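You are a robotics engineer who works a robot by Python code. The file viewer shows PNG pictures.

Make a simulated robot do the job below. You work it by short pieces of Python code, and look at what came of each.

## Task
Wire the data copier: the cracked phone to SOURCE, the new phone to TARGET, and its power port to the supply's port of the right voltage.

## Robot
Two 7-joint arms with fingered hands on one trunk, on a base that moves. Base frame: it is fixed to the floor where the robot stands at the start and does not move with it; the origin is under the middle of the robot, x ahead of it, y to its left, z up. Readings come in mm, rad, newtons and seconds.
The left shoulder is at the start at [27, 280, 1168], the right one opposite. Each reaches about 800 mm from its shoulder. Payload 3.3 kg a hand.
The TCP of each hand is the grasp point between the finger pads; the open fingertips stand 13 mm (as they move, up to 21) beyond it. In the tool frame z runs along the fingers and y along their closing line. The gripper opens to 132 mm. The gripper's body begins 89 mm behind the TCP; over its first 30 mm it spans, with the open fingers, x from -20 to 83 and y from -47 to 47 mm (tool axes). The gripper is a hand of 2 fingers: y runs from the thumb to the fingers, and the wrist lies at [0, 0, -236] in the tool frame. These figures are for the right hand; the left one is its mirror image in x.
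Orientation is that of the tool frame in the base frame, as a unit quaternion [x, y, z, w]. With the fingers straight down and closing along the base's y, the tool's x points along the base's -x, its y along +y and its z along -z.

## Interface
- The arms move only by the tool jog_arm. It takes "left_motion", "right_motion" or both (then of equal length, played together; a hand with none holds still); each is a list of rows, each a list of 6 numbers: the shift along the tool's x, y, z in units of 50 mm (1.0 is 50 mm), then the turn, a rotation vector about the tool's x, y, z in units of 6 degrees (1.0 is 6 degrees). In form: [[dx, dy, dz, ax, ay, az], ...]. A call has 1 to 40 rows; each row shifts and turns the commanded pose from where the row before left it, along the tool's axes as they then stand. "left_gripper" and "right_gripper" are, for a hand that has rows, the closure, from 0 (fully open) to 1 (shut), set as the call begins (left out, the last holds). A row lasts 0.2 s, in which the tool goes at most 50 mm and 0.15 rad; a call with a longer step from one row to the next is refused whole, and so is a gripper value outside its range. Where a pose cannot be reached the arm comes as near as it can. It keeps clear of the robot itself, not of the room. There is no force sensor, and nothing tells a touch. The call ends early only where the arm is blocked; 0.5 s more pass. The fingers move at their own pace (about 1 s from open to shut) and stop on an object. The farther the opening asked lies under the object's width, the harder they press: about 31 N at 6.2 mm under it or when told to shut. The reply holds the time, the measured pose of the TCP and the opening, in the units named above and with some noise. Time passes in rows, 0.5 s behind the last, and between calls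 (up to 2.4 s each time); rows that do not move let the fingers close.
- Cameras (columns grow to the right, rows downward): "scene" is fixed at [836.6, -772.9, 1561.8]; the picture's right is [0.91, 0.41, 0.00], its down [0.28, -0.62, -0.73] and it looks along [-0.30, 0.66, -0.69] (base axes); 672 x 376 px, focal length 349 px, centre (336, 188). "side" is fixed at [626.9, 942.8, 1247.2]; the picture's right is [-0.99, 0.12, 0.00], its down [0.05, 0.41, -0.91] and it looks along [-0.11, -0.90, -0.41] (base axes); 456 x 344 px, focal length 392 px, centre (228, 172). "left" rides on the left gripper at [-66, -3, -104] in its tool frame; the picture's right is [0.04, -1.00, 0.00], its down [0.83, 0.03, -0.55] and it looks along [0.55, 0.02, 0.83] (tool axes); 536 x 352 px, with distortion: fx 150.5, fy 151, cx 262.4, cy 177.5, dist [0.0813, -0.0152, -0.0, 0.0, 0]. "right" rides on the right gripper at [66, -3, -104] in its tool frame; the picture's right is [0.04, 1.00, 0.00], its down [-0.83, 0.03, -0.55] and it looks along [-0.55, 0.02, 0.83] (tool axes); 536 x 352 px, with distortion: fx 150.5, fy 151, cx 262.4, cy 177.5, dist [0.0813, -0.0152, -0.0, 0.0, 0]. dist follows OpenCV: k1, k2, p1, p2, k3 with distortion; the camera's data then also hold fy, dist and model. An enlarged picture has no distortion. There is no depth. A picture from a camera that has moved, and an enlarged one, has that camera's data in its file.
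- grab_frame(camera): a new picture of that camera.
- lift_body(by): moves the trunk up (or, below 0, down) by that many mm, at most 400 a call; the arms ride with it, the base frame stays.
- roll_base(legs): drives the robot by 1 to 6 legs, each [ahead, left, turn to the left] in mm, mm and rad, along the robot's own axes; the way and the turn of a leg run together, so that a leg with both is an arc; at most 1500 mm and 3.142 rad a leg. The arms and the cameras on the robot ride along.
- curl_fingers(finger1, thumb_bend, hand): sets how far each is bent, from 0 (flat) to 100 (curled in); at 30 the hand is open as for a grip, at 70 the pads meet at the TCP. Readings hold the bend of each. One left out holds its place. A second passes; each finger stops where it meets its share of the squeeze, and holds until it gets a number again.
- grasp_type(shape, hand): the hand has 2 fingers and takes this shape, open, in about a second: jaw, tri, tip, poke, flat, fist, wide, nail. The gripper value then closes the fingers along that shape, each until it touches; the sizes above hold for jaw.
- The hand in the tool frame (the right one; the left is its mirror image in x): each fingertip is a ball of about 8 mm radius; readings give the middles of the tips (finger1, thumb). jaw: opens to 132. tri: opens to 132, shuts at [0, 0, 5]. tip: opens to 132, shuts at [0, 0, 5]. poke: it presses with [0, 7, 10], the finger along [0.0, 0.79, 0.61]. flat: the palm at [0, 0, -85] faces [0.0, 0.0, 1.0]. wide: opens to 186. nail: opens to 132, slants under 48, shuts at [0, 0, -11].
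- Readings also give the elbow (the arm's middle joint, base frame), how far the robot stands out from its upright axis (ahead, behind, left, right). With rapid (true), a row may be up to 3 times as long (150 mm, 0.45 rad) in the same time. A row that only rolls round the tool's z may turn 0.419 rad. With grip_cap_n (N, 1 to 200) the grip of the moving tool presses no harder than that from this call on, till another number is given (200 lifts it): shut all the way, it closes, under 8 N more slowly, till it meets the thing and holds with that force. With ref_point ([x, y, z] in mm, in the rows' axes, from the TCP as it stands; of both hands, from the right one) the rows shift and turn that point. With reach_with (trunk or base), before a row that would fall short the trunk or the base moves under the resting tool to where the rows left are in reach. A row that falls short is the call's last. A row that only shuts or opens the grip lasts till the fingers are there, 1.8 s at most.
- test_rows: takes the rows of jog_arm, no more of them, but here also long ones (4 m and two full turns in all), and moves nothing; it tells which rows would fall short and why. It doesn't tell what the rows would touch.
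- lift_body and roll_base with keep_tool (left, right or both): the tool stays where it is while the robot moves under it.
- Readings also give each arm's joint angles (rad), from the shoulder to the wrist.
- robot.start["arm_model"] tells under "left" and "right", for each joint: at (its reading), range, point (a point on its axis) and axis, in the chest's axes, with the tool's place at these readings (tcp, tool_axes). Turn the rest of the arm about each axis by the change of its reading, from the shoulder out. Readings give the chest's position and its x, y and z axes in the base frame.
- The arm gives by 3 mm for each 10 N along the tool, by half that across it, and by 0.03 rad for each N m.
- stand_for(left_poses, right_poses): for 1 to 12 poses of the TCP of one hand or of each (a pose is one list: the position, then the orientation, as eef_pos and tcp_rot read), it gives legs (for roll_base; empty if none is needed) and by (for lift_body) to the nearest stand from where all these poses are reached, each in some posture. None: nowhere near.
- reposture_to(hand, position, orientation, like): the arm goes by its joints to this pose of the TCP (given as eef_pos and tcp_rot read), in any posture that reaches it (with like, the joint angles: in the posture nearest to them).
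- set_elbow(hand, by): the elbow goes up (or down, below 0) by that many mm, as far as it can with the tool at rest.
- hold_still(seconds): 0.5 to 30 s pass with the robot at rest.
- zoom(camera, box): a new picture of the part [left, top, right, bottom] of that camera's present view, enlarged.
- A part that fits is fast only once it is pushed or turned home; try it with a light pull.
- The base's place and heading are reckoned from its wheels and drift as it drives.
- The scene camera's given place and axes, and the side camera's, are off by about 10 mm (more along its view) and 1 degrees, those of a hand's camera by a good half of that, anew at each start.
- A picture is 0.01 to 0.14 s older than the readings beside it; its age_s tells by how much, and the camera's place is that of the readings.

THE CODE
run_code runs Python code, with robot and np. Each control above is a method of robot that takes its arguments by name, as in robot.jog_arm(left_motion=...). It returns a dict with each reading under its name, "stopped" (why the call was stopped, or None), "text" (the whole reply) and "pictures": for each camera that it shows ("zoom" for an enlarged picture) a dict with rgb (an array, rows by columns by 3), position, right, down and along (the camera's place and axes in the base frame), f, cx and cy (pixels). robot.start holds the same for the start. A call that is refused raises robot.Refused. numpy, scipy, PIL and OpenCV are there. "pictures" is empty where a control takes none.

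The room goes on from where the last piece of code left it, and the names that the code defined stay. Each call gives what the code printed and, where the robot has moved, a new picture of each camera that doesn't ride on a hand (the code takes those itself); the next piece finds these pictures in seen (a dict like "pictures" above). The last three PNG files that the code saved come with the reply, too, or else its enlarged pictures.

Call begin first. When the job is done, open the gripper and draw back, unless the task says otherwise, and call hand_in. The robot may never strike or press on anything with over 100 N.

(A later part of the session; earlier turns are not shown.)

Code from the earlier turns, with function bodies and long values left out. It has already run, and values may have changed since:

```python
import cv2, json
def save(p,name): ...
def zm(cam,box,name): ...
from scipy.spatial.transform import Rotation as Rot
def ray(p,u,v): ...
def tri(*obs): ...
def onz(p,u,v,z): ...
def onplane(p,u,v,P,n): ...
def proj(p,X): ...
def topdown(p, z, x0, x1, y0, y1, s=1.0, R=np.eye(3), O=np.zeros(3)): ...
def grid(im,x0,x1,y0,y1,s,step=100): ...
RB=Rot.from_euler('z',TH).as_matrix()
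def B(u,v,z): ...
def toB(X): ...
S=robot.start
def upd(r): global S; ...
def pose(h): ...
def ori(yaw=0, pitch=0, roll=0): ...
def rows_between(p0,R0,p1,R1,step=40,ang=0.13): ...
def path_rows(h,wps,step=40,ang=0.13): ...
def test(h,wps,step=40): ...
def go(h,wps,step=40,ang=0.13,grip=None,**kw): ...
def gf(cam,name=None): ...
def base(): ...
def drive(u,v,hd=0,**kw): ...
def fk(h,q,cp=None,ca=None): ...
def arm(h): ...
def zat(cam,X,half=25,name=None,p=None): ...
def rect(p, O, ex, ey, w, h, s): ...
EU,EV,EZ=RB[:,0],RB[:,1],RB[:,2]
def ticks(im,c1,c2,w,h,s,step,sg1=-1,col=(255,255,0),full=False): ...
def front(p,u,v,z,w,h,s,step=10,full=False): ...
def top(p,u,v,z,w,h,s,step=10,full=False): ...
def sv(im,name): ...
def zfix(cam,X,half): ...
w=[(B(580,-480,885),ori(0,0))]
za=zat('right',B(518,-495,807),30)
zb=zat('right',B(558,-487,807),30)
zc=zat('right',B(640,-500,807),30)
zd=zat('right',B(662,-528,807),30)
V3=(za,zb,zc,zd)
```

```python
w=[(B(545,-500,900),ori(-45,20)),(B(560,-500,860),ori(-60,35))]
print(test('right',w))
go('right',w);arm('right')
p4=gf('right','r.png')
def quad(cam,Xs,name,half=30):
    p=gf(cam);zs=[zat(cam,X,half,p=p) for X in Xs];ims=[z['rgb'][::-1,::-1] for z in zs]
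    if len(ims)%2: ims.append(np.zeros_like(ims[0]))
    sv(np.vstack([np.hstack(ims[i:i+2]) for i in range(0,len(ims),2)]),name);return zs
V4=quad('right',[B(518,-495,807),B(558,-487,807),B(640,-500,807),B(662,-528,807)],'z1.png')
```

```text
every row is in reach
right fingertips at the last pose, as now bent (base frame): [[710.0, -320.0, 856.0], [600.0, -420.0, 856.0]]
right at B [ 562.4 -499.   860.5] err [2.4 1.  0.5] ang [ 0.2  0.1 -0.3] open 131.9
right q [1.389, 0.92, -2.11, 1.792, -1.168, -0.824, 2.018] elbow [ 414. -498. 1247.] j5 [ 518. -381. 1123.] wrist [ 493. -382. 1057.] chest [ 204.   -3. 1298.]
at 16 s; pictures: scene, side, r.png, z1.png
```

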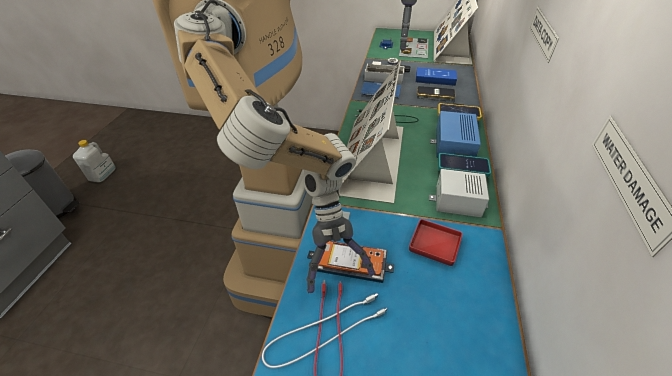

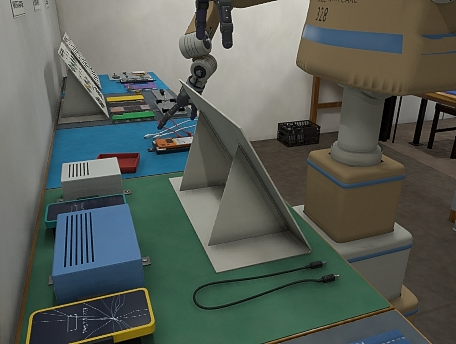

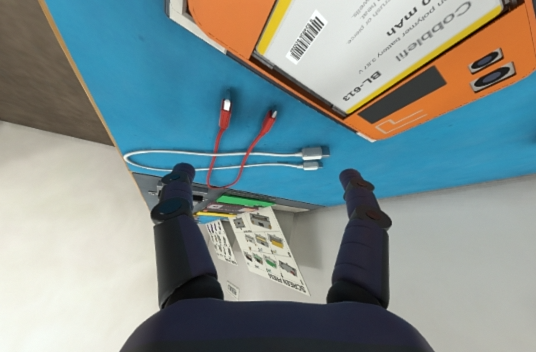

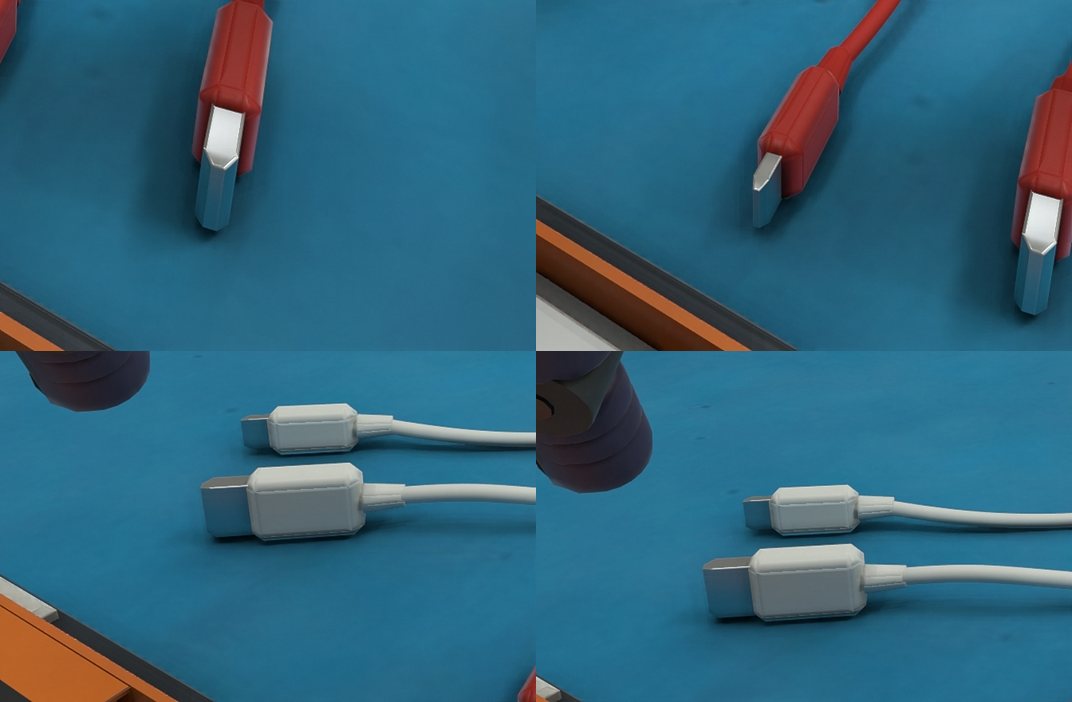

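```python
def T(z,x,y,i): # coordinates in a quad mosaic (rotated 180)
    x-=536*(i%2);y-=351*(i//2);H,W=z[i]['rgb'].shape[:2];return (z[i],W-1-x,H-1-y)
print(V4[0]['rgb'].shape)
def tb(*o):
    X,e=tri(*o);print(toB(X).round(1),e);return X
tb(T(V3,165,152,0),T(V4,223,166,0))
tb(T(V3,714,169,1),T(V4,757,190,1))
tb(T(V3,217,479,2),T(V4,202,486,2))
tb(T(V3,327,417,2),T(V4,242,420,2))
go('right',[(B(560,-450,950),ori(0,0))],grip=0.75)
ims=[]
for sh in ('jaw','nail'):
    upd(robot.grasp_type(shape=sh,hand='right'))
    for g in (0.8,0.9,1.0):
        upd(robot.jog_arm(right_motion=[[0]*6]*3,right_gripper=g));print(sh,g,S['right_opening'],S['right_fingertips'],S['right_bend'])
        if g<1:
            z=robot.zoom(camera='right',box=[205,140,325,219])['pictures']['zoom'];ims.append(z['rgb'][::-1,::-1])
sv(np.vstack([np.hstack(ims[:2]),np.hstack(ims[2:])]),'z1.png')
```

```text
(351, 536, 3)
[ 520.2 -477.7  824.3] [0.2, 0.2]
[ 554.7 -470.3  820.9] [0.7, 0.7]
[ 640.1 -487.1  823. ] [1.5, 1.5]
[ 664.3 -514.6  818.9] [1.4, 1.4]
right at B [ 556.  -448.   949.4] err [-4.   2.  -0.6] ang [ 0.1 -0.2  0.2] open 29.3
jaw 0.8 25.5 [[0.1, 20.8, 4.6], [-0.1, -21.7, 5.3]] [62.0, 62.0]
jaw 0.9 12.0 [[-0.3, 13.7, 5.0], [0.7, -14.9, 3.8]] [66.0, 66.0]
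jaw 1.0 0.3 [[-0.5, 5.7, 4.5], [-0.2, -2.1, 2.6]] [71.0, 70.0]
nail 0.8 24.8 [[0.5, 21.0, -11.8], [-0.5, -21.7, -11.0]] [67.0, 51.0]
nail 0.9 12.8 [[-0.5, 14.5, -10.4], [-0.2, -15.4, -12.0]] [72.0, 56.0]
nail 1.0 0.0 [[-0.4, 5.3, -12.1], [0.4, -5.2, -13.1]] [76.0, 87.0]
at 31 s; pictures: scene, side, z1.png
```

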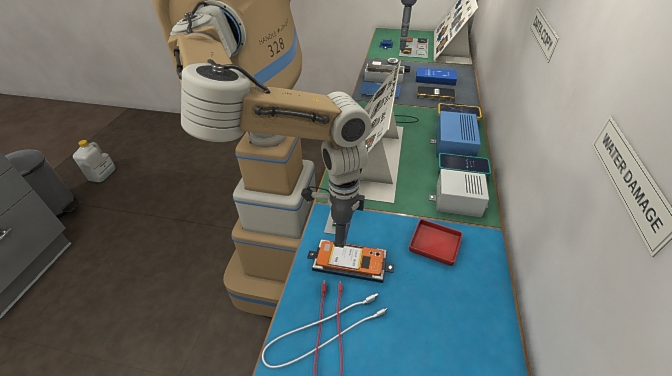

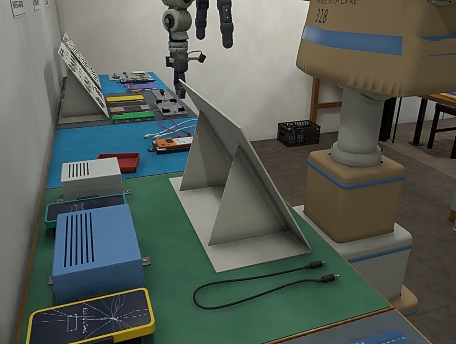

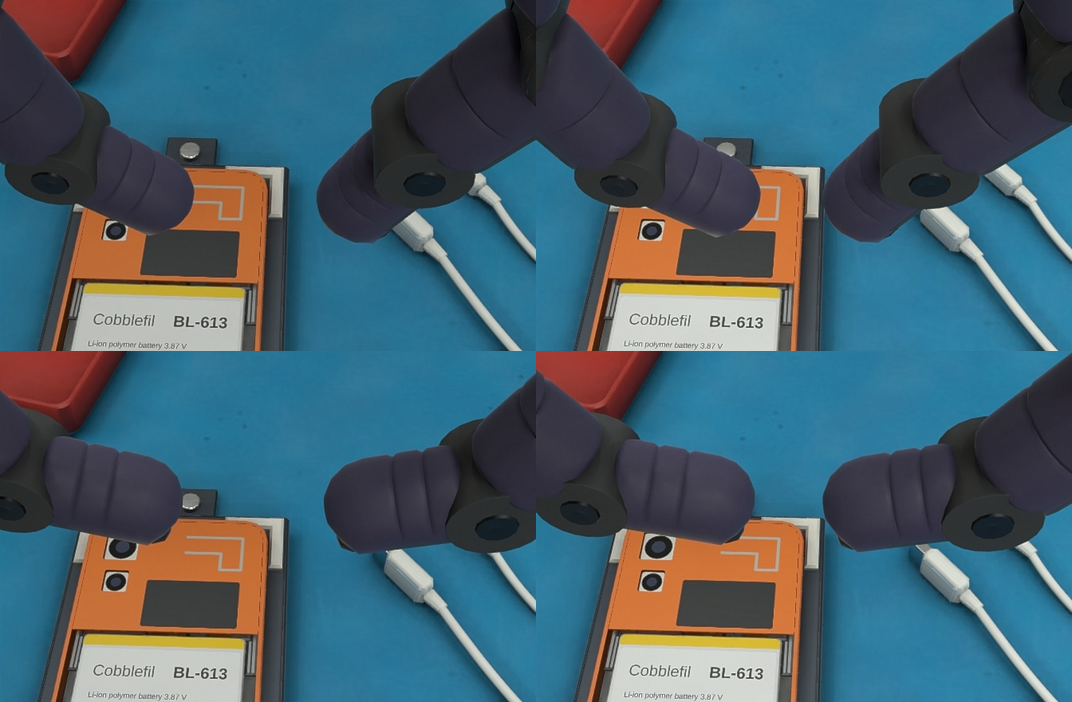

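```python
upd(robot.grasp_type(shape='jaw',hand='right'))
ps=[gf('right') for i in range(6)]
print(np.array([p['position'] for p in ps]).std(0),np.array([p['along'] for p in ps]).std(0))
rs=[upd(robot.hold_still(seconds=0.5)) for i in range(5)]
print(np.array([r['right_eef_pos'] for r in rs]),np.array([r['right_tcp_rot'] for r in rs]))
LAB=B(555,-395,825)
CAL=[]
poses=[(590,-400,900,0,0,0),(640,-400,880,0,0,0),(540,-400,890,0,15,0),(580,-440,890,-45,0,0),(560,-450,890,-80,10,0),(580,-370,900,30,0,0),(570,-400,900,0,0,-25),(590,-440,960,-20,-15,0),(590,-390,900,0,0,20)]
for u,v,z,y,pt,rl in poses:
    w=[(B(u,v,z),ori(y,pt,rl))]
    t=test('right',w)
    if not t.startswith('every'): print(t);continue
    go('right',w);upd(robot.hold_still(seconds=0.6))
    CAL.append(zat('right',LAB,45))
sv(np.vstack([np.hstack([top(c,555,-395,825,110,150,3,50) for c in CAL[i:i+4]]+[np.zeros((450,330,3),np.uint8)]*(4-len(CAL[i:i+4]))) for i in range(0,len(CAL),4)]),'z1.png')
```

```text
[0. 0. 0.] [0. 0. 0.]
[[ 638.7 -319.5  949.2]
 [ 638.7 -319.5  949.2]
 [ 638.7 -319.5  949.2]
 [ 638.7 -319.5  949.2]
 [ 638.7 -319.5  949.2]] [[-0.107  0.994  0.     0.001]
 [-0.107  0.994  0.     0.001]
 [-0.107  0.994  0.     0.001]
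 [-0.107  0.994  0.     0.001]
 [-0.107  0.994  0.     0.001]]
right at B [ 591.  -399.5  899. ] err [ 1.   0.5 -1. ] ang [-0.  -0.1 -0. ] open 131.2
right at B [ 639.7 -403.   882.2] err [-0.3 -3.   2.2] ang [-0.2  0.1  0.1] open 131.2
right at B [ 540.1 -400.3  889.3] err [ 0.1 -0.3 -0.7] ang [-0.2  0.  -0.1] open 131.2
right at B [ 579.3 -441.2  890. ] err [-0.7 -1.2  0. ] ang [ 0.2 -0.3 -0.1] open 131.2
right at B [ 560.2 -447.6  887.3] err [ 0.2  2.4 -2.7] ang [ 0.2 -0.1 -0.1] open 131.2
right at B [ 582.2 -371.   900.4] err [ 2.2 -1.   0.4] ang [-0.2  0.1  0. ] open 131.2
right at B [ 567.3 -401.4  902. ] err [-2.7 -1.4  2. ] ang [ 0.1 -0.2  0.1] open 131.2
right at B [ 592.4 -437.9  959.1] err [ 2.4  2.1 -0.9] ang [ 0.   0.1 -0.1] open 131.3
right at B [ 588.  -390.5  901.2] err [-2.  -0.5  1.2] ang [ 0.  -0.3  0. ] open 131.3
at 54 s; pictures: scene, side, z1.png
```

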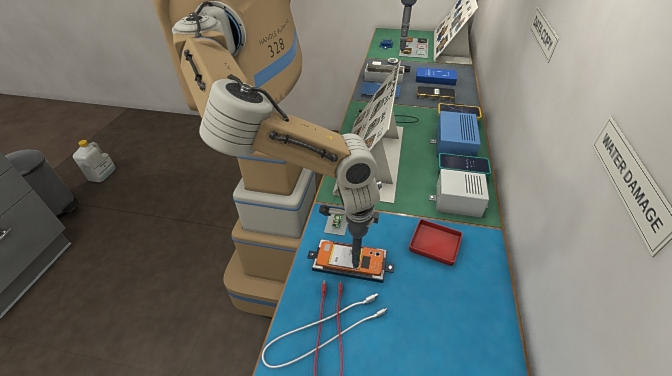

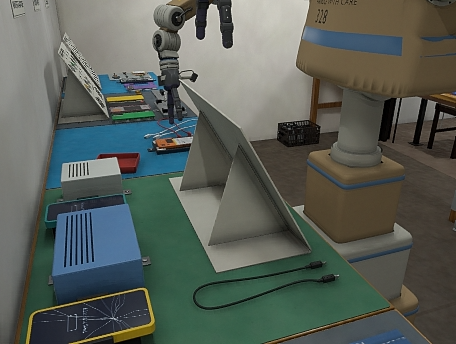

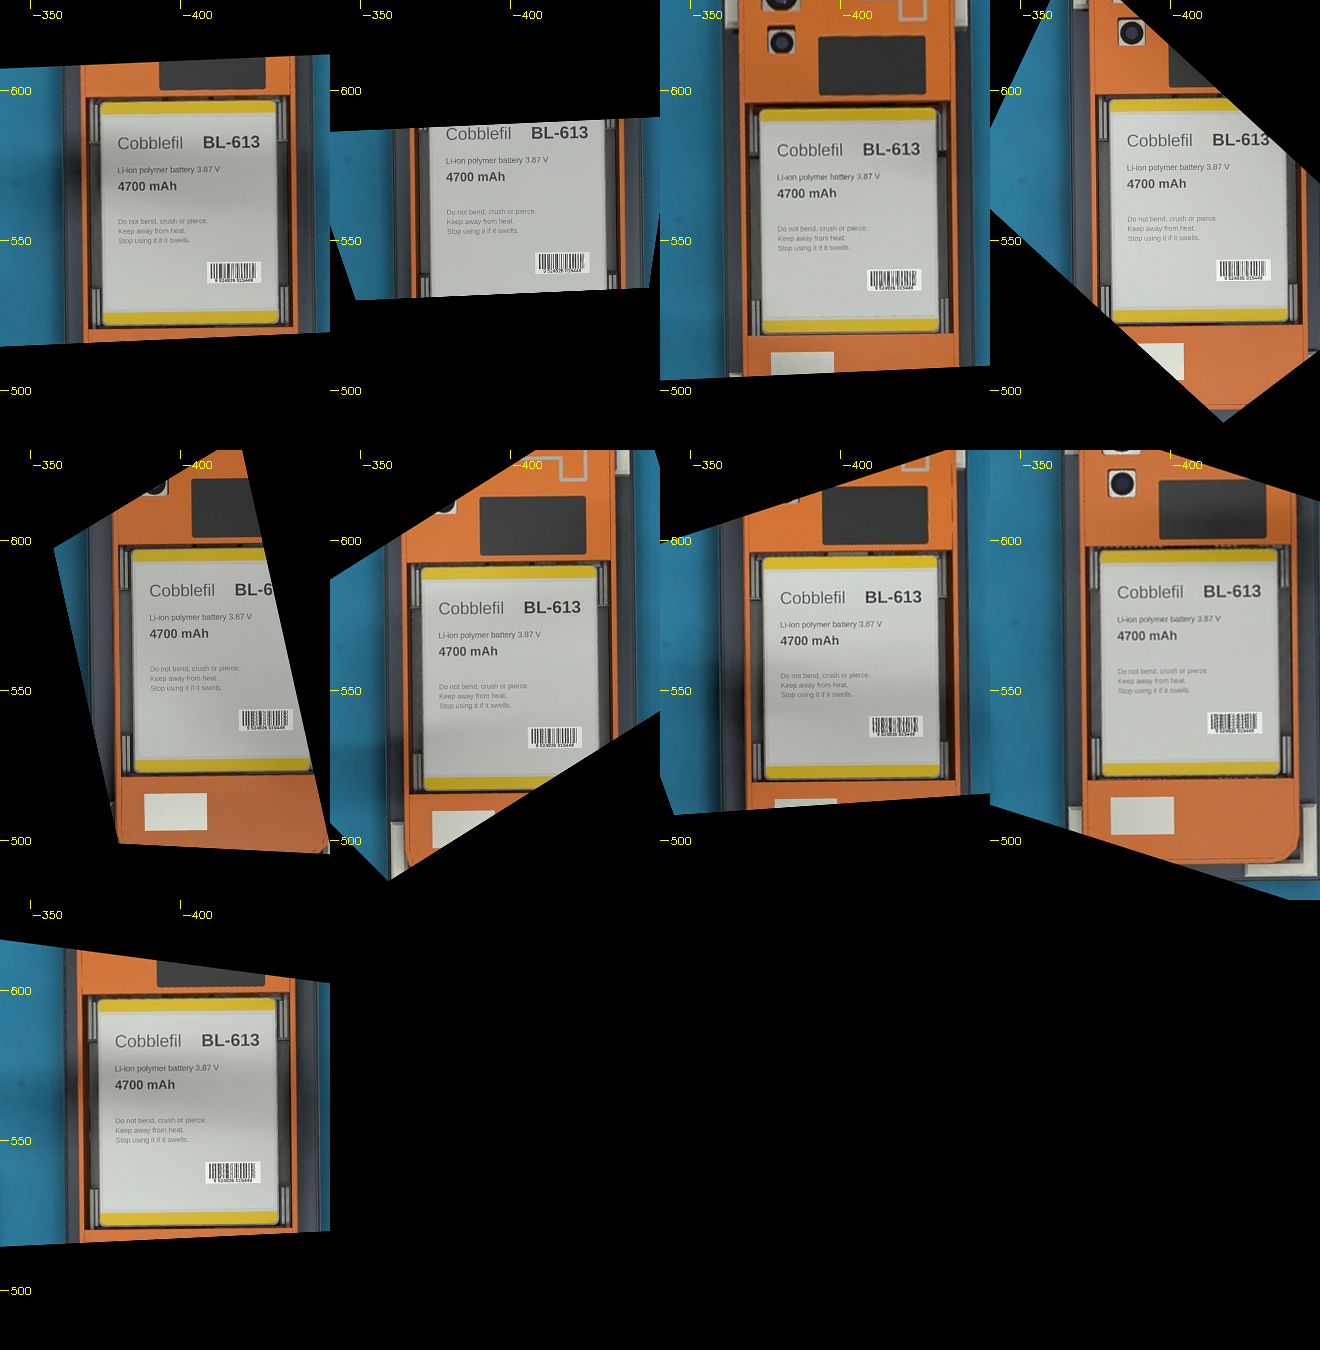

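```python
from scipy.optimize import least_squares
def gray(im): return cv2.cvtColor(im,cv2.COLOR_RGB2GRAY).astype(np.float32)
sC=5;wC,hC=110,150
def match_views(views,ref,O,feats,half=6,srch=14):
    ri=gray(rect(ref,O,-EV,EU,wC,hC,sC));obs=[]
    for i,c in enumerate(views):
        im=gray(rect(c,O,-EV,EU,wC,hC,sC))
        for j,(x,y) in enumerate(feats):
            x=int(x*sC);y=int(y*sC);h=half*sC;s_=srch*sC
            t=ri[y-h:y+h+1,x-h:x+h+1];w=im[y-h-s_:y+h+s_+1,x-h-s_:x+h+s_+1]
            m=cv2.matchTemplate(w,t,cv2.TM_CCOEFF_NORMED);_,mx,_,(a,b)=cv2.minMaxLoc(m)
            if mx<0.8 or a in(0,m.shape[1]-1) or b in (0,m.shape[0]-1):continue
            da=(m[b,a-1]-m[b,a+1])/(2*(m[b,a-1]-2*m[b,a]+m[b,a+1]));db=(m[b-1,a]-m[b+1,a])/(2*(m[b-1,a]-2*m[b,a]+m[b+1,a]))
            X=O-EV*((x+a+da-s_+0.5)/sC-wC/2)+EU*(hC/2-(y+b+db-s_+0.5)/sC)
            obs.append((i,j,proj(c,X),X))
    return obs
feats=[(44,48),(56,48),(73,48),(82,48),(45,60),(56,60),(68,57),(45,77),(58,77),(71,91),(84,91)]
obs=match_views(CAL,CAL[0],LAB,feats,half=5,srch=14)
print(len(obs),[sum(o[0]==i for o in obs) for i in range(len(CAL))])
DEL={'right':np.zeros(6),'left':np.zeros(6)}
def corr(p,d):
    C=np.array([p['right'],p['down'],p['along']]).T;U,_,Vt=np.linalg.svd(C);C=U@Vt
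    q=dict(p);q['position']=np.array(p['position'])+C@d[:3];C2=C@Rot.from_rotvec(d[3:]/1000).as_matrix()
    q['right'],q['down'],q['along']=C2.T;return q
def fitcal(views,obs,nf,sig=1.0,sa=2.0):
    X0=np.array([np.mean([o[3] for o in obs if o[1]==j],0) for j in range(nf)])
    n=len(views)
    def res(x):
        d=x[:6];X=x[6:6+3*nf].reshape(-1,3);N=x[6+3*nf:].reshape(-1,6)
        cs=[corr(corr(c,d),N[i]) for i,c in enumerate(views)]
        r=[(proj(cs[i],X[j])-uv)/0.5 for i,j,uv,_ in obs]
        return np.concatenate(r+[N[:,:3].ravel()/sig,N[:,3:].ravel()/sa,d[:3]/6,d[3:]/10])
    s=least_squares(res,np.concatenate([np.zeros(6),X0.ravel(),np.zeros(6*n)]),loss='soft_l1',f_scale=2)
    x=s.x;cov=np.linalg.inv(s.jac.T@s.jac)
    print('delta',x[:6],'sd',np.sqrt(np.diag(cov))[:6]);print('pix rms',np.sqrt(np.mean(s.fun[:2*len(obs)]**2))*0.5)
    print(x[6+3*nf:].reshape(-1,6).round(2));print((x[6:6+3*nf].reshape(-1,3)@RB).round(1))
    return x[:6]
d=fitcal(CAL,obs,len(feats))
```

```text
93 [11, 7, 11, 10, 10, 11, 11, 11, 11]
delta [ -5.173  -2.793 -10.338  -0.806  -0.15   -2.276] sd [1.099 1.416 1.902 3.87  5.623 6.641]
pix rms 0.03268113824957356
[[ 0.1  -0.09 -0.45  0.15  0.02  0.14]
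 [-0.5  -0.81 -0.17  0.49 -0.52  0.14]
 [-0.   -0.01 -0.01  0.03 -0.12  0.13]
 [ 0.66  0.21  0.56 -0.24  0.42  0.05]
 [-0.61  0.2  -0.4  -0.05 -0.4  -0.11]
 [-0.74  0.75 -0.11 -0.5  -0.62 -0.03]
 [ 0.3  -0.55  0.13  0.24  0.3  -0.15]
 [ 0.39  0.62  0.07 -0.63  0.41  0.09]
 [ 0.23 -0.4   0.17  0.47  0.5  -0.35]]
[[ 577.2 -388.6  822.1]
 [ 577.2 -401.3  822.1]
 [ 577.2 -419.3  822.2]
 [ 577.2 -428.8  822.2]
 [ 564.5 -389.7  822.2]
 [ 564.5 -401.3  822.2]
 [ 567.7 -414.   822.2]
 [ 546.5 -389.7  822.2]
 [ 546.5 -403.5  822.2]
 [ 531.7 -417.2  822.2]
 [ 531.7 -431.   822.2]]
at 54 s; pictures: none, as the robot has not moved
```

```python
def aim(X,dist,yaw,pitch,roll,off=(0,-0.45)):
    # TCP pose such that X is seen at normalised image offset
    R=ori(yaw,pitch,roll);al=np.array([-.55,.02,.83]);ri=np.array([.04,1,0]);dn=np.array([-.83,.03,-.55])
    d=al+off[0]*ri+off[1]*dn;d/=np.linalg.norm(d)
    return X-R@(np.array([66,-3,-104.])+dist*d),R
poses=[(170,0,25,0),(165,-30,30,0),(170,-60,30,10),(175,-100,20,0),(180,-120,0,0),(180,-90,-15,0),(230,-60,0,20),(180,-30,-20,0),(200,0,0,30),(200,0,0,-35),(175,40,0,0),(185,60,-10,0),(250,20,10,0),(160,0,0,0)]
for dist,y,pt,rl in poses:
    P,R=aim(LAB,dist,y,pt,rl)
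    low=min((P+R@np.array(t))[2] for t in [(0,75,13),(0,-75,13),(90,0,-100)])
    w=[(P,R)]
    t=test('right',w)
    wr=toB(P+R@[0,0,-236])
    if not t.startswith('every') or low<855 or wr[1]>-270: print('skip',dist,y,pt,rl,low,t[:90]);continue
    go('right',w);upd(robot.hold_still(seconds=0.6))
    CAL.append(zat('right',LAB,45))
obs=match_views(CAL,CAL[0],LAB,feats,half=5,srch=16)
print(len(obs),[sum(o[0]==i for o in obs) for i in range(len(CAL))])
d=fitcal(CAL,obs,len(feats),0.7,2.0)
```

```text
right at B [ 562.3 -394.5  898.4] err [-0.7 -1.5 -0.7] ang [ 0.1  0.1 -0.3] open 131.3
right at B [ 561.4 -394.7  895.6] err [ 1.4  0.9 -0. ] ang [ 0.3 -0.3  0.3] open 131.3
right at B [ 546.1 -400.9  898.5] err [-0.1  0.8 -0.2] ang [-0.4  0.1 -0.3] open 131.3
right at B [ 553.  -406.8  902.9] err [-1.8  0.3  0.4] ang [0.  0.2 0. ] open 131.3
right at B [ 538.4 -427.7  898.6] err [ 0.2  0.2 -0. ] ang [-0.1 -0.2 -0.3] open 131.3
right at B [ 559.  -451.   887.1] err [ 2.1 -1.3  0.5] ang [ 0.2 -0.1  0.6] open 131.3
right at B [ 533.  -439.8  941.8] err [-1.3  0.4  0.7] ang [-0.2 -0.2 -0.2] open 131.3
skip 180 -30 -20 0 869.3513920896155 right hand would fall short: row 6 (row 6: joint 3 at its end (1 is at the shoulder); shor
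right at B [ 588.2 -438.5  905.5] err [-0.5  1.6 -1.3] ang [0.3 0.1 0.2] open 131.3
skip 200 0 0 -35 846.7760048805533 every row is in reach
right fingertips at the last pose, as now bent (base frame): [[636.0
right at B [ 584.5 -370.2  891.7] err [ 1.9 -1.  -2. ] ang [ 0.2 -0.3  0.3] open 131.3
right at B [ 578.1 -350.8  896.5] err [0.2 0.6 0.4] ang [-0.1  0.1  0.2] open 131.3
right at B [ 553.3 -395.   973.2] err [-1.5 -1.6  3.2] ang [ 0.  -0.3 -0.2] open 131.3
right at B [ 596.9 -394.8  875.8] err [ 1.8 -1.9 -3.1] ang [ 0.1  0.2 -0.2] open 131.3
221 [11, 7, 11, 10, 10, 11, 11, 11, 11, 11, 11, 11, 10, 10, 11, 11, 11, 10, 11, 10, 11]
delta [ -5.191  -2.937 -11.762  -1.82    0.084  -2.173] sd [0.551 0.742 1.137 2.401 3.499 4.002]
pix rms 0.05132382024783055
[[ 0.15 -0.04 -0.36  0.19  0.13  0.22]
 [-0.43 -0.41  0.13  0.33 -0.85  0.14]
 [ 0.08 -0.22 -0.11  0.36 -0.05  0.08]
 [ 0.36  0.25  0.63 -0.59  0.41  0.12]
 [-0.88  0.34 -0.15 -0.37 -1.06 -0.27]
 [-0.41  0.8  -0.03 -1.09 -0.75 -0.1 ]
 [ 0.25 -0.54  0.02  0.68  0.4  -0.07]
 [ 0.16  0.59 -0.16 -1.06  0.38  0.17]
 [ 0.36 -0.34  0.24  0.63  0.89 -0.28]
 [ 0.36  0.03 -0.32  0.09  0.57  0.18]
 [-0.02  0.34 -0.35 -0.33  0.25  0.07]
 [-0.69  0.4   0.34 -0.89 -0.89 -0.35]
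 [ 0.28  0.02  0.3  -0.25  0.58 -0.03]
 [ 0.49 -0.63 -0.31  1.    0.63  0.24]
 [ 0.31 -0.53  0.4   0.57  0.61 -0.5 ]
 [-0.01 -0.33  0.13  0.5  -0.41  0.47]
 [-0.19 -0.6  -0.36  1.23 -0.34 -0.1 ]
 [-0.12 -0.17 -0.32  0.41 -0.23  0.01]
 [ 0.12  0.63  0.36 -1.12  0.5  -0.6 ]
 [ 0.2  -0.18  0.26  0.31  0.26  0.43]
 [-0.65  0.65 -0.42 -0.73 -1.07  0.07]]
[[ 577.1 -388.4  821.7]
 [ 577.1 -401.2  821.7]
 [ 577.1 -419.3  821.7]
 [ 577.1 -428.9  821.7]
 [ 564.2 -389.4  821.7]
 [ 564.3 -401.2  821.7]
 [ 567.5 -414.   821.7]
 [ 546.1 -389.5  821.7]
 [ 546.1 -403.3  821.7]
 [ 531.2 -417.2  821.7]
 [ 531.2 -431.1  821.8]]
at 80 s; pictures: scene, side, 187_zoom.png, 192_zoom.png, 197_zoom.png
```

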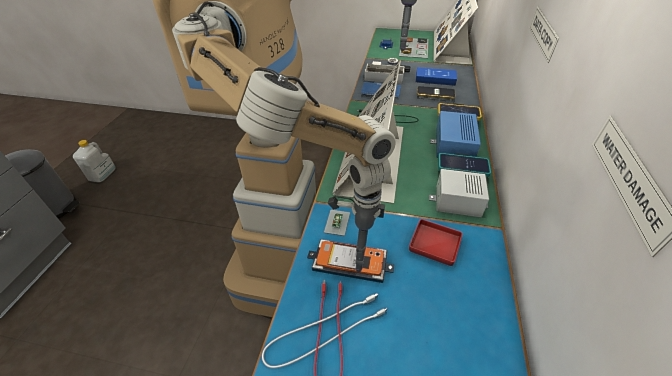

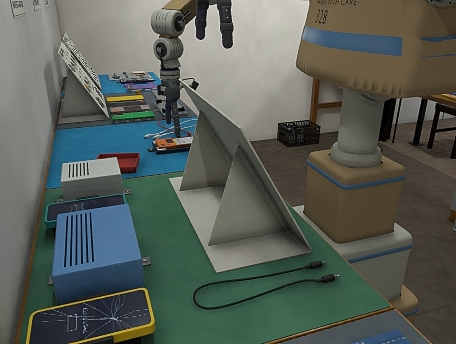

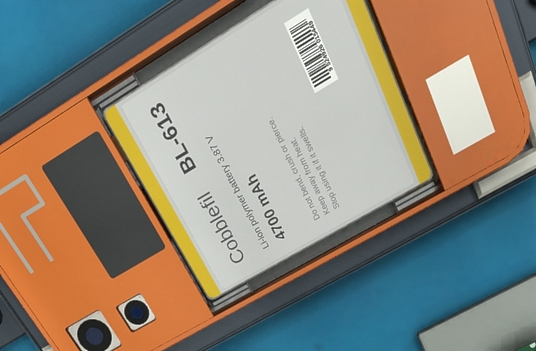

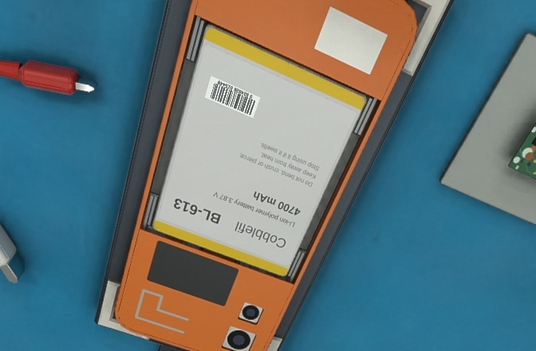

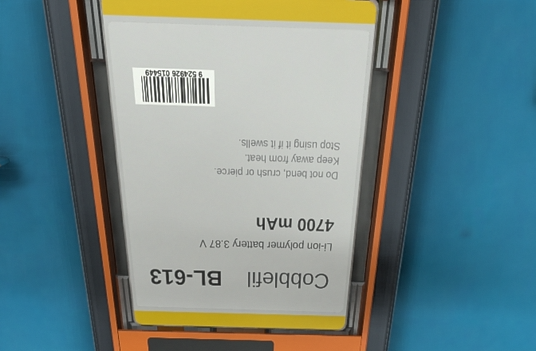

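```python
DEL['right']=d.copy()
def gf(cam,name=None):
    p=robot.grab_frame(camera=cam)['pictures'][cam]
    if name:save(p,name)
    return corr(p,DEL[cam]) if cam in DEL else p
def zbox(cam,box):
    z=robot.zoom(camera=cam,box=[float(b) for b in box])['pictures']['zoom']
    return corr(z,DEL[cam]) if cam in DEL else z
def zat(cam,X,half=30,name=None,p=None):
    p=p or (gf(cam) if cam in DEL else robot.start['pictures'][cam])
    u,v=proj(p,X);H,W=p['rgb'].shape[:2];hw=half*W/H
    u=np.clip(u,hw,W-hw);v=np.clip(v,half,H-half)
    z=zbox(cam,[u-hw,v-half,u+hw,v+half])
    if name:save(z,name)
    return z
V3=[corr(z,d) for z in V3];V4=[corr(z,d) for z in V4]
tb(T(V3,165,152,0),T(V4,223,166,0))
tb(T(V3,714,169,1),T(V4,757,190,1))
tb(T(V3,217,479,2),T(V4,202,486,2))
tb(T(V3,327,417,2),T(V4,242,420,2))
go('right',[(B(600,-520,900),ori(0,0))],grip=0.85);upd(robot.hold_still(seconds=1))
def tips(h):
    P,R=pose(h);return [P+R@np.array(t) for t in S[h+'_fingertips']]
def drawball(im,z,X,r=8,col=(0,255,0)):
    dd=X-z['position'];dd/=np.linalg.norm(dd);a=np.cross(dd,[0,0,1]);a/=np.linalg.norm(a);b=np.cross(dd,a)
    for t in np.linspace(0,2*np.pi,40):
        u,v=proj(z,X+r*(a*np.cos(t)+b*np.sin(t)));cv2.circle(im,(int(round(u)),int(round(v))),1,col,-1)
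z=zat('right',pose('right')[0],30);im=z['rgb'].copy()
for t in tips('right'):drawball(im,z,t)
print(S['right_fingertips'])
sv(cv2.resize(im[::-1,::-1],None,fx=2,fy=2,interpolation=cv2.INTER_CUBIC),'z1.png')
```

```text
[ 512.7 -483.   812.6] [0.4, 0.4]
[ 552.  -474.4  808.6] [0.2, 0.2]
[ 647.8 -492.4  812.3] [0.3, 0.3]
[ 674.6 -523.1  808.3] [0.2, 0.2]
right at B [ 598.3 -517.   902.6] err [-1.7  3.   2.6] ang [-0.1  0.   0.1] open 75.2
[[-0.4, 9.5, 0.9], [-0.3, -18.7, 2.9]]
at 82 s; pictures: scene, side, z1.png
```

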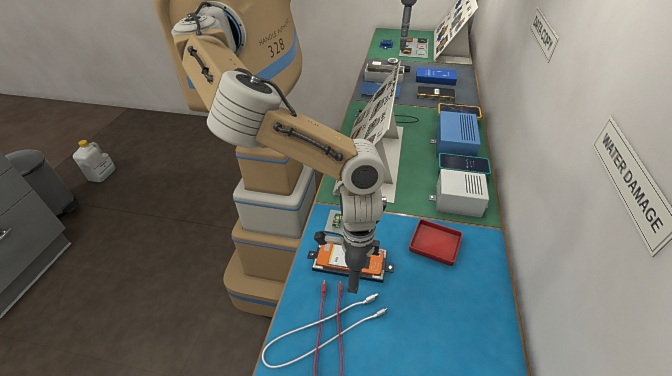

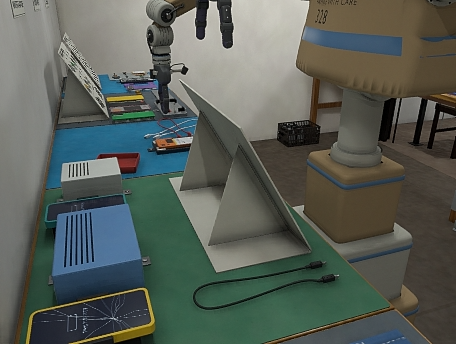

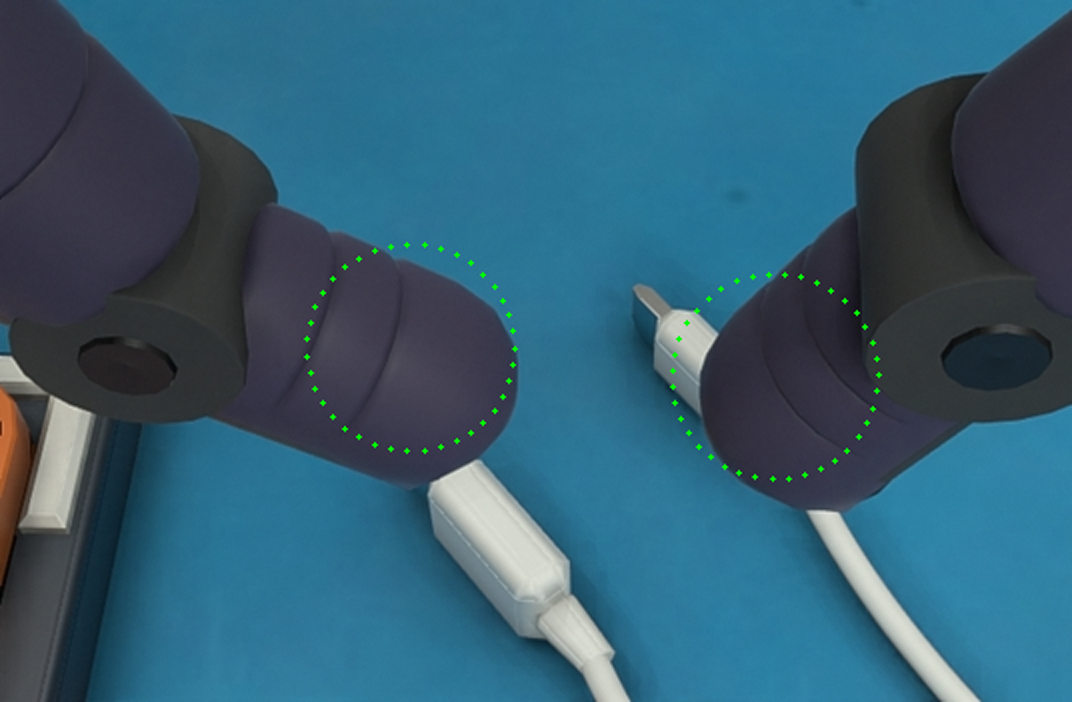

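```python
ims=[]
for g in (None,0.6,0.8,0.9):
    if g is None: upd(robot.hold_still(seconds=1.5))
    else:
        upd(robot.jog_arm(right_motion=[[0]*6],right_gripper=g));print(g,S['right_opening'],S['right_fingertips']);upd(robot.hold_still(seconds=1))
    print(g,S['right_opening'],S['right_fingertips'],S['right_bend'])
    z=zat('right',pose('right')[0],40);im=z['rgb'].copy()
    for t in tips('right'):drawball(im,z,t)
    ims.append(im[::-1,::-1])
sv(np.vstack([np.hstack(ims[:2]),np.hstack(ims[2:])]),'z1.png')
```

```text
None 19.1 [[1.3, 16.6, 5.8], [0.6, -17.2, 5.5]] [64.0, 64.0]
0.6 52.3 [[0.4, 34.0, 5.0], [0.1, -34.8, 5.3]]
0.6 52.7 [[0.4, 34.0, 5.0], [0.1, -34.8, 5.3]] [54.0, 54.0]
0.8 26.8 [[0.5, 20.2, 4.9], [-1.1, -21.2, 5.0]]
0.8 27.6 [[-0.4, 21.3, 5.2], [0.2, -22.8, 5.1]] [62.0, 62.0]
0.9 13.2 [[-0.1, 10.6, 2.8], [-0.9, -11.0, 3.0]]
0.9 14.1 [[-0.1, 14.4, 5.0], [-0.1, -15.0, 5.2]] [66.0, 66.0]
at 89 s; pictures: scene, side, z1.png
```

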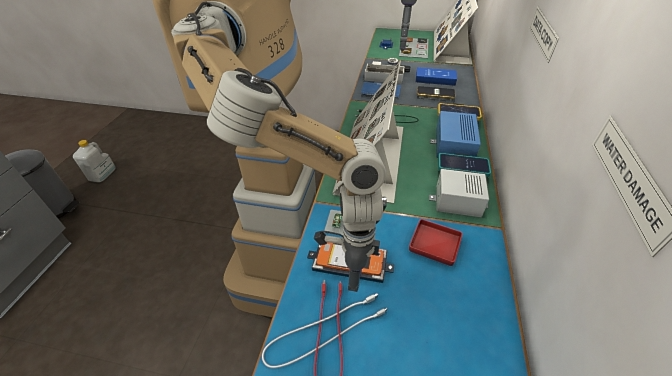

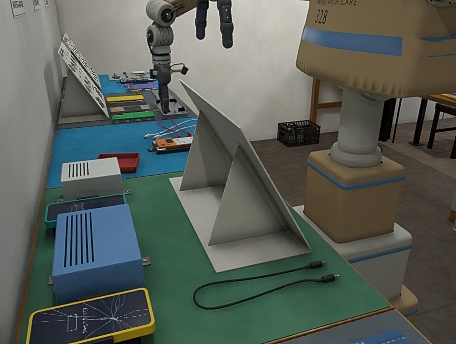

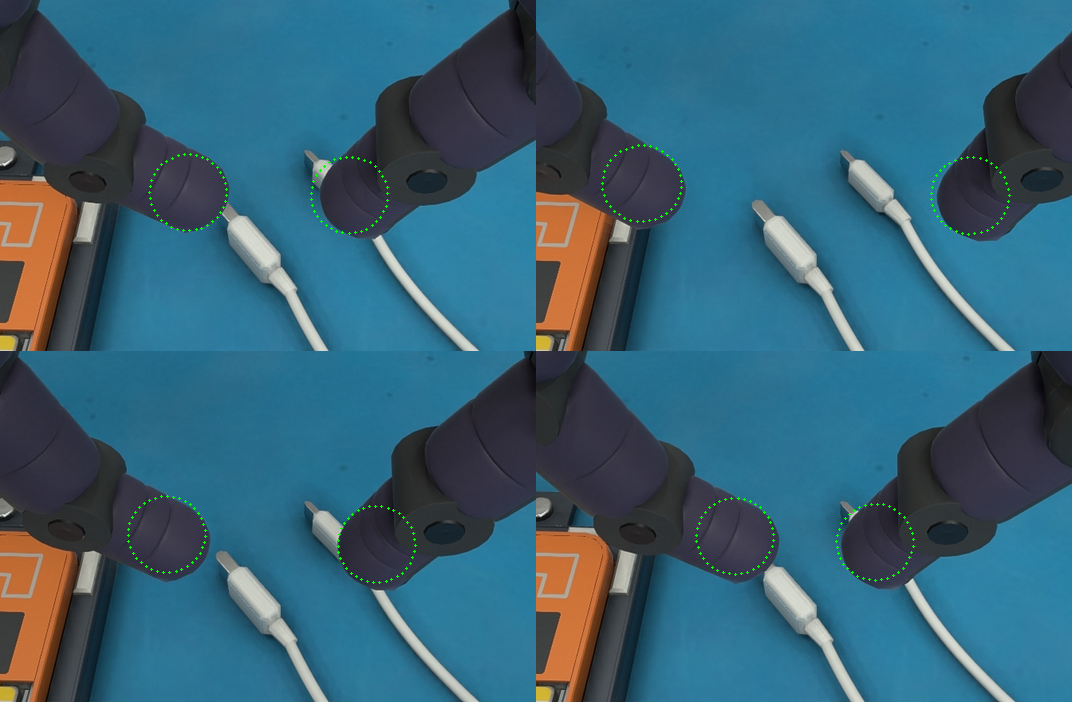

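```python
ZT=798.5
go('right',[(B(560,-450,1150),ori(0,0))],grip=0)
FL=Rot.from_euler('z',180,degrees=True).as_matrix()
def oh(h,yaw=0,pitch=0,roll=0): return ori(yaw,pitch,roll)@(FL if h=='left' else np.eye(3))
w=[(B(580,400,1190),oh('left',-179)),(B(580,430,1150),oh('left',-90)),(B(580,430,1050),oh('left',0))]
print(test('left',w))
w=[(B(580,400,1190),oh('left',179)),(B(580,430,1150),oh('left',90)),(B(580,430,1050),oh('left',0))]
print(test('left',w))
```

```text
right at B [ 561.5 -451.9 1150.1] err [ 1.5 -1.9  0.1] ang [ 0.1 -0.  -0. ] open 130.9
every row is in reach
left fingertips at the last pose, as now bent (base frame): [[488.0, 473.0, 1046.0], [456.0, 619.0, 1046.0]]
left hand would fall short: row 12, 13, 14, 15, 16, 17, 18, 19, 20, 21, 22, 23, 24, 25, 26, 27, 28, 29, 30, 31, 32 (row 12: joint 3, 7 at its end (1 is at the shoulder); short by 4.0 mm and 0.122 rad; another posture of the arm reaches the last pose; with reach_with the robot looks for a place from which the rows are in reach)
left fingertips at the last pose, as now bent (base frame): [[488.0, 473.0, 1046.0], [456.0, 619.0, 1046.0]]
at 91 s; pictures: scene, side
```

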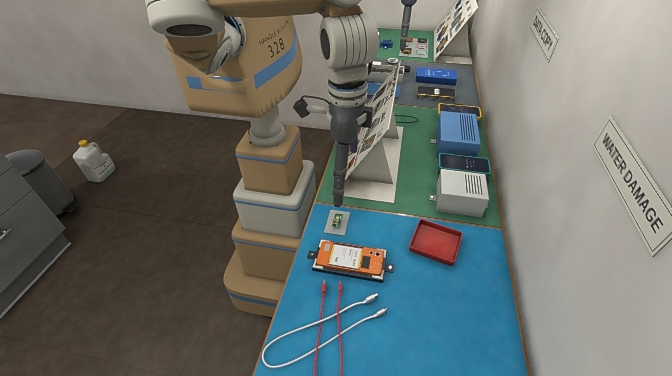

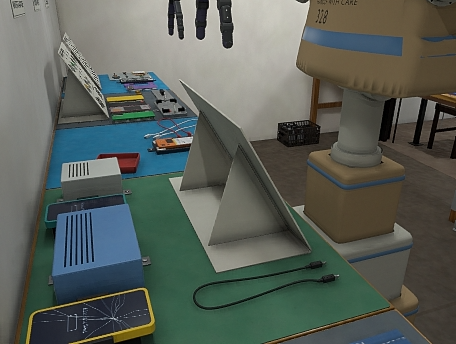

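```python
w=[(B(580,400,1190),oh('left',-179)),(B(580,430,1150),oh('left',-90)),(B(580,430,1050),oh('left',0))]
go('left',w);arm('left')
pl=gf('left');sv(cv2.resize(pl['rgb'][::-1,::-1],None,fx=2,fy=2,interpolation=cv2.INTER_CUBIC),'l.png')
sv(top(pl,700,450,ZT,700,600,1.4,50),'z1.png')
```

```text
left at B [ 578.2  433.6 1051.9] err [-1.8  3.6  1.9] ang [-0.1  0.2 -0.1] open 131.8
left q [2.183, 0.92, -2.264, 1.662, -1.346, 0.335, 0.641] elbow [ 381.  499. 1388.] j5 [ 560.  416. 1356.] wrist [ 575.  434. 1290.] chest [ 201.   -2. 1292.]
at 99 s; pictures: scene, side, l.png, z1.png
```

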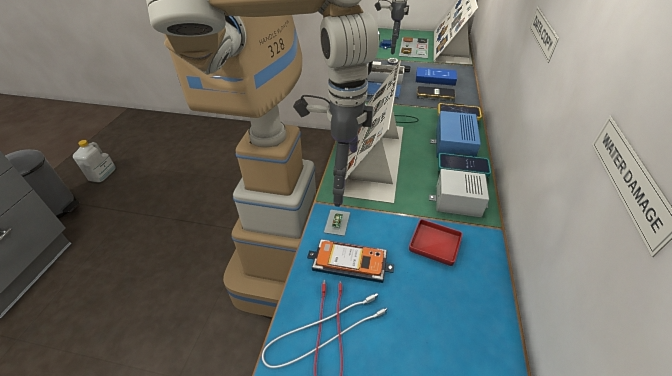

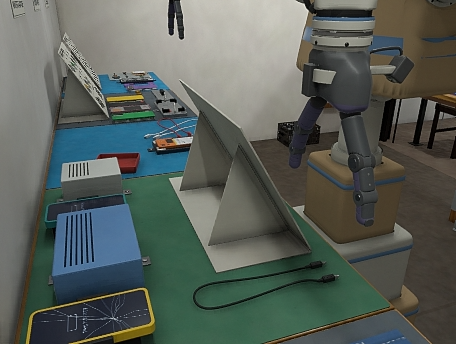

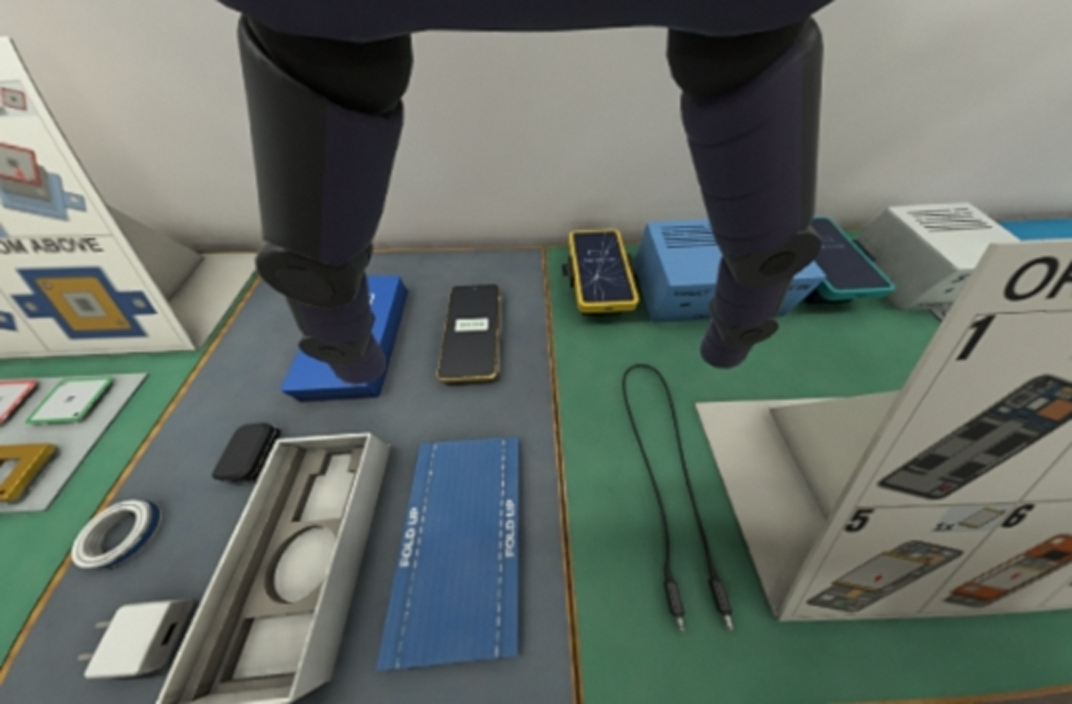

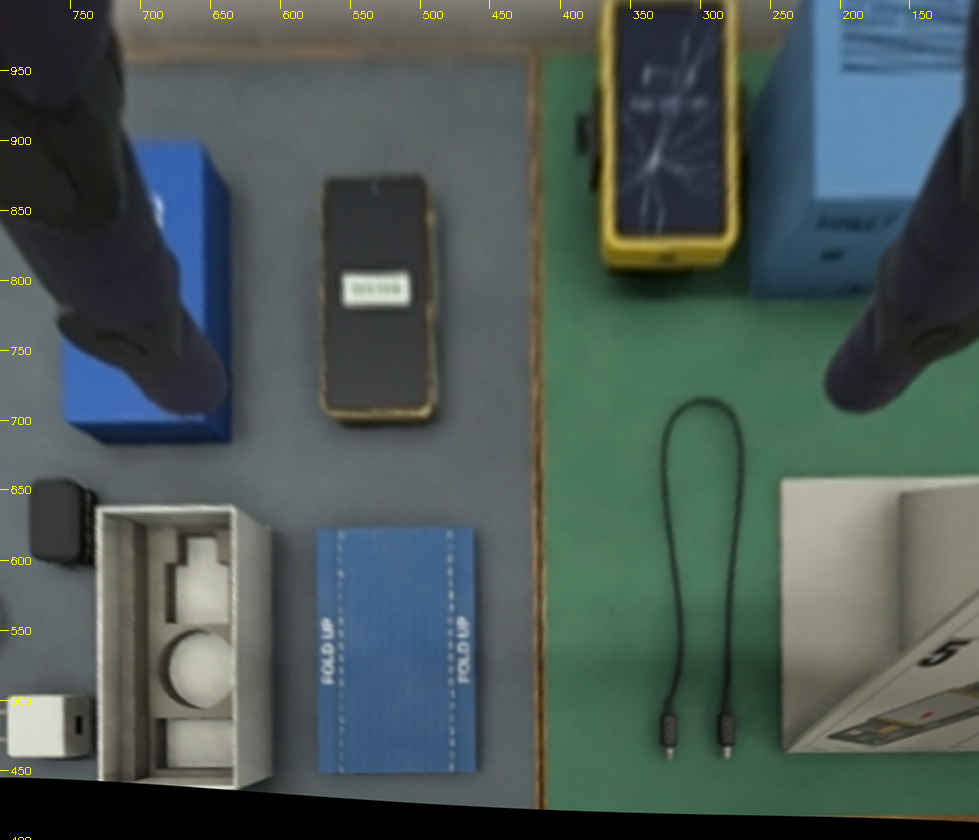

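```python
LB=B(535,518,ZT+1)
def aimL(X,dist,yaw,pitch,roll,off=(0,-0.45)):
    P,R=aim(X,dist,yaw,pitch,roll,off);return P,R@FL
CALL=[]
poses=[(210,0,0,0),(190,0,25,0),(190,30,30,0),(200,60,25,-10),(200,100,15,0),(200,120,0,0),(210,90,-15,0),(250,60,0,-20),(210,30,-10,0),(220,0,0,-25),(230,0,0,25),(200,-40,0,0),(200,-70,10,0),(205,-100,20,0),(200,-135,10,0),(200,-160,0,0),(260,-90,0,0),(280,-20,10,0),(190,0,0,0)]
for dist,y,pt,rl in poses:
    P,R=aimL(LB,dist,y,pt,rl)
    low=min((P+R@np.array(t))[2] for t in [(0,75,13),(0,-75,13),(-90,0,-100)])
    w=[(P,R)]
    t=test('left',w)
    wr=toB(P+R@[0,0,-236])
    if not t.startswith('every') or low<868 or wr[1]<360: print('skip',dist,y,pt,rl,low,wr,t[:90]);continue
    go('left',w);upd(robot.hold_still(seconds=0.6))
    CALL.append(zat('left',LB,55))
n=len(CALL)
sv(np.vstack([np.hstack([top(c,535,518,ZT+1,160,130,2,50) for c in CALL[i:i+4]]+[np.zeros((260,320,3),np.uint8)]*(4-len(CALL[i:i+4]))) for i in range(0,n,4)]),'z1.png')
```

```text
left at B [567.6 519.5 901.8] err [ 0.5 -0.2 -0.9] ang [-0.2  0.  -0.2] open 131.8
left at B [529.8 519.4 889.6] err [-1.9 -0.5 -0.5] ang [ 0.4 -0.   0.2] open 131.8
left at B [526.  513.  890.1] err [ 1.6 -1.   0.6] ang [-0.  -0.3  0. ] open 131.8
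left at B [512.5 519.4 896.8] err [-1.6 -0.3  0.3] ang [0.1 0.2 0.2] open 131.8
left at B [531.7 526.2 899.1] err [-0.1  0.3  0.7] ang [-0.   0.1 -0.2] open 131.8
left at B [517.5 546.  890.6] err [ 0.9 -0.3 -2.3] ang [0.  0.  0.3] open 131.8
left at B [532.9 577.6 891.9] err [-0.4  2.   1. ] ang [ 0.1 -0.  -0. ] open 131.8
left at B [505.  564.8 933.7] err [ 0.7 -0.5  0.6] ang [-0.1 -0.  -0.2] open 131.8
left at B [577.2 543.7 894.4] err [ 0.2 -0.5 -1.2] ang [-0.1  0.1  0.3] open 131.8
skip 220 0 0 -25 857.8131398615628 [ 565.437  667.069 1115.18 ] every row is in reach
left fingertips at the last pose, as now bent (base frame): [[446.0,
left at B [562.4 466.8 912.4] err [-1.5 -0.7  0.8] ang [ 0.1 -0.2 -0.5] open 131.8
left at B [561.9 498.3 893.8] err [-0.1  0.6  0.9] ang [ 0.2 -0.2  0.3] open 131.8
left at B [542.9 502.5 898.3] err [ 0.4 -0.2  1. ] ang [-0.1 -0.2 -0.3] open 131.8
left at B [538.4 520.4 903.5] err [1.2 0.1 0.4] ang [-0.2 -0.   0. ] open 131.8
left at B [522.8 505.6 897.5] err [-1.5  0.9  0.2] ang [-0.2  0.   0.2] open 131.8
left at B [506.4 504.3 893.9] err [ 2.4 -0.5  1. ] ang [ 0.1  0.2 -0.3] open 131.8
left at B [537.6 495.9 951. ] err [ 1.1  1.8 -1.1] ang [-0.2 -0.1  0.5] open 131.8
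left at B [524.8 521.8 974.9] err [-1.7 -0.7  2.1] ang [ 0.3 -0.3  0.1] open 131.8
left at B [571.  520.8 882.6] err [ 0.7  1.  -0.4] ang [0.3 0.2 0.2] open 131.8
at 141 s; pictures: scene, side, z1.png
```

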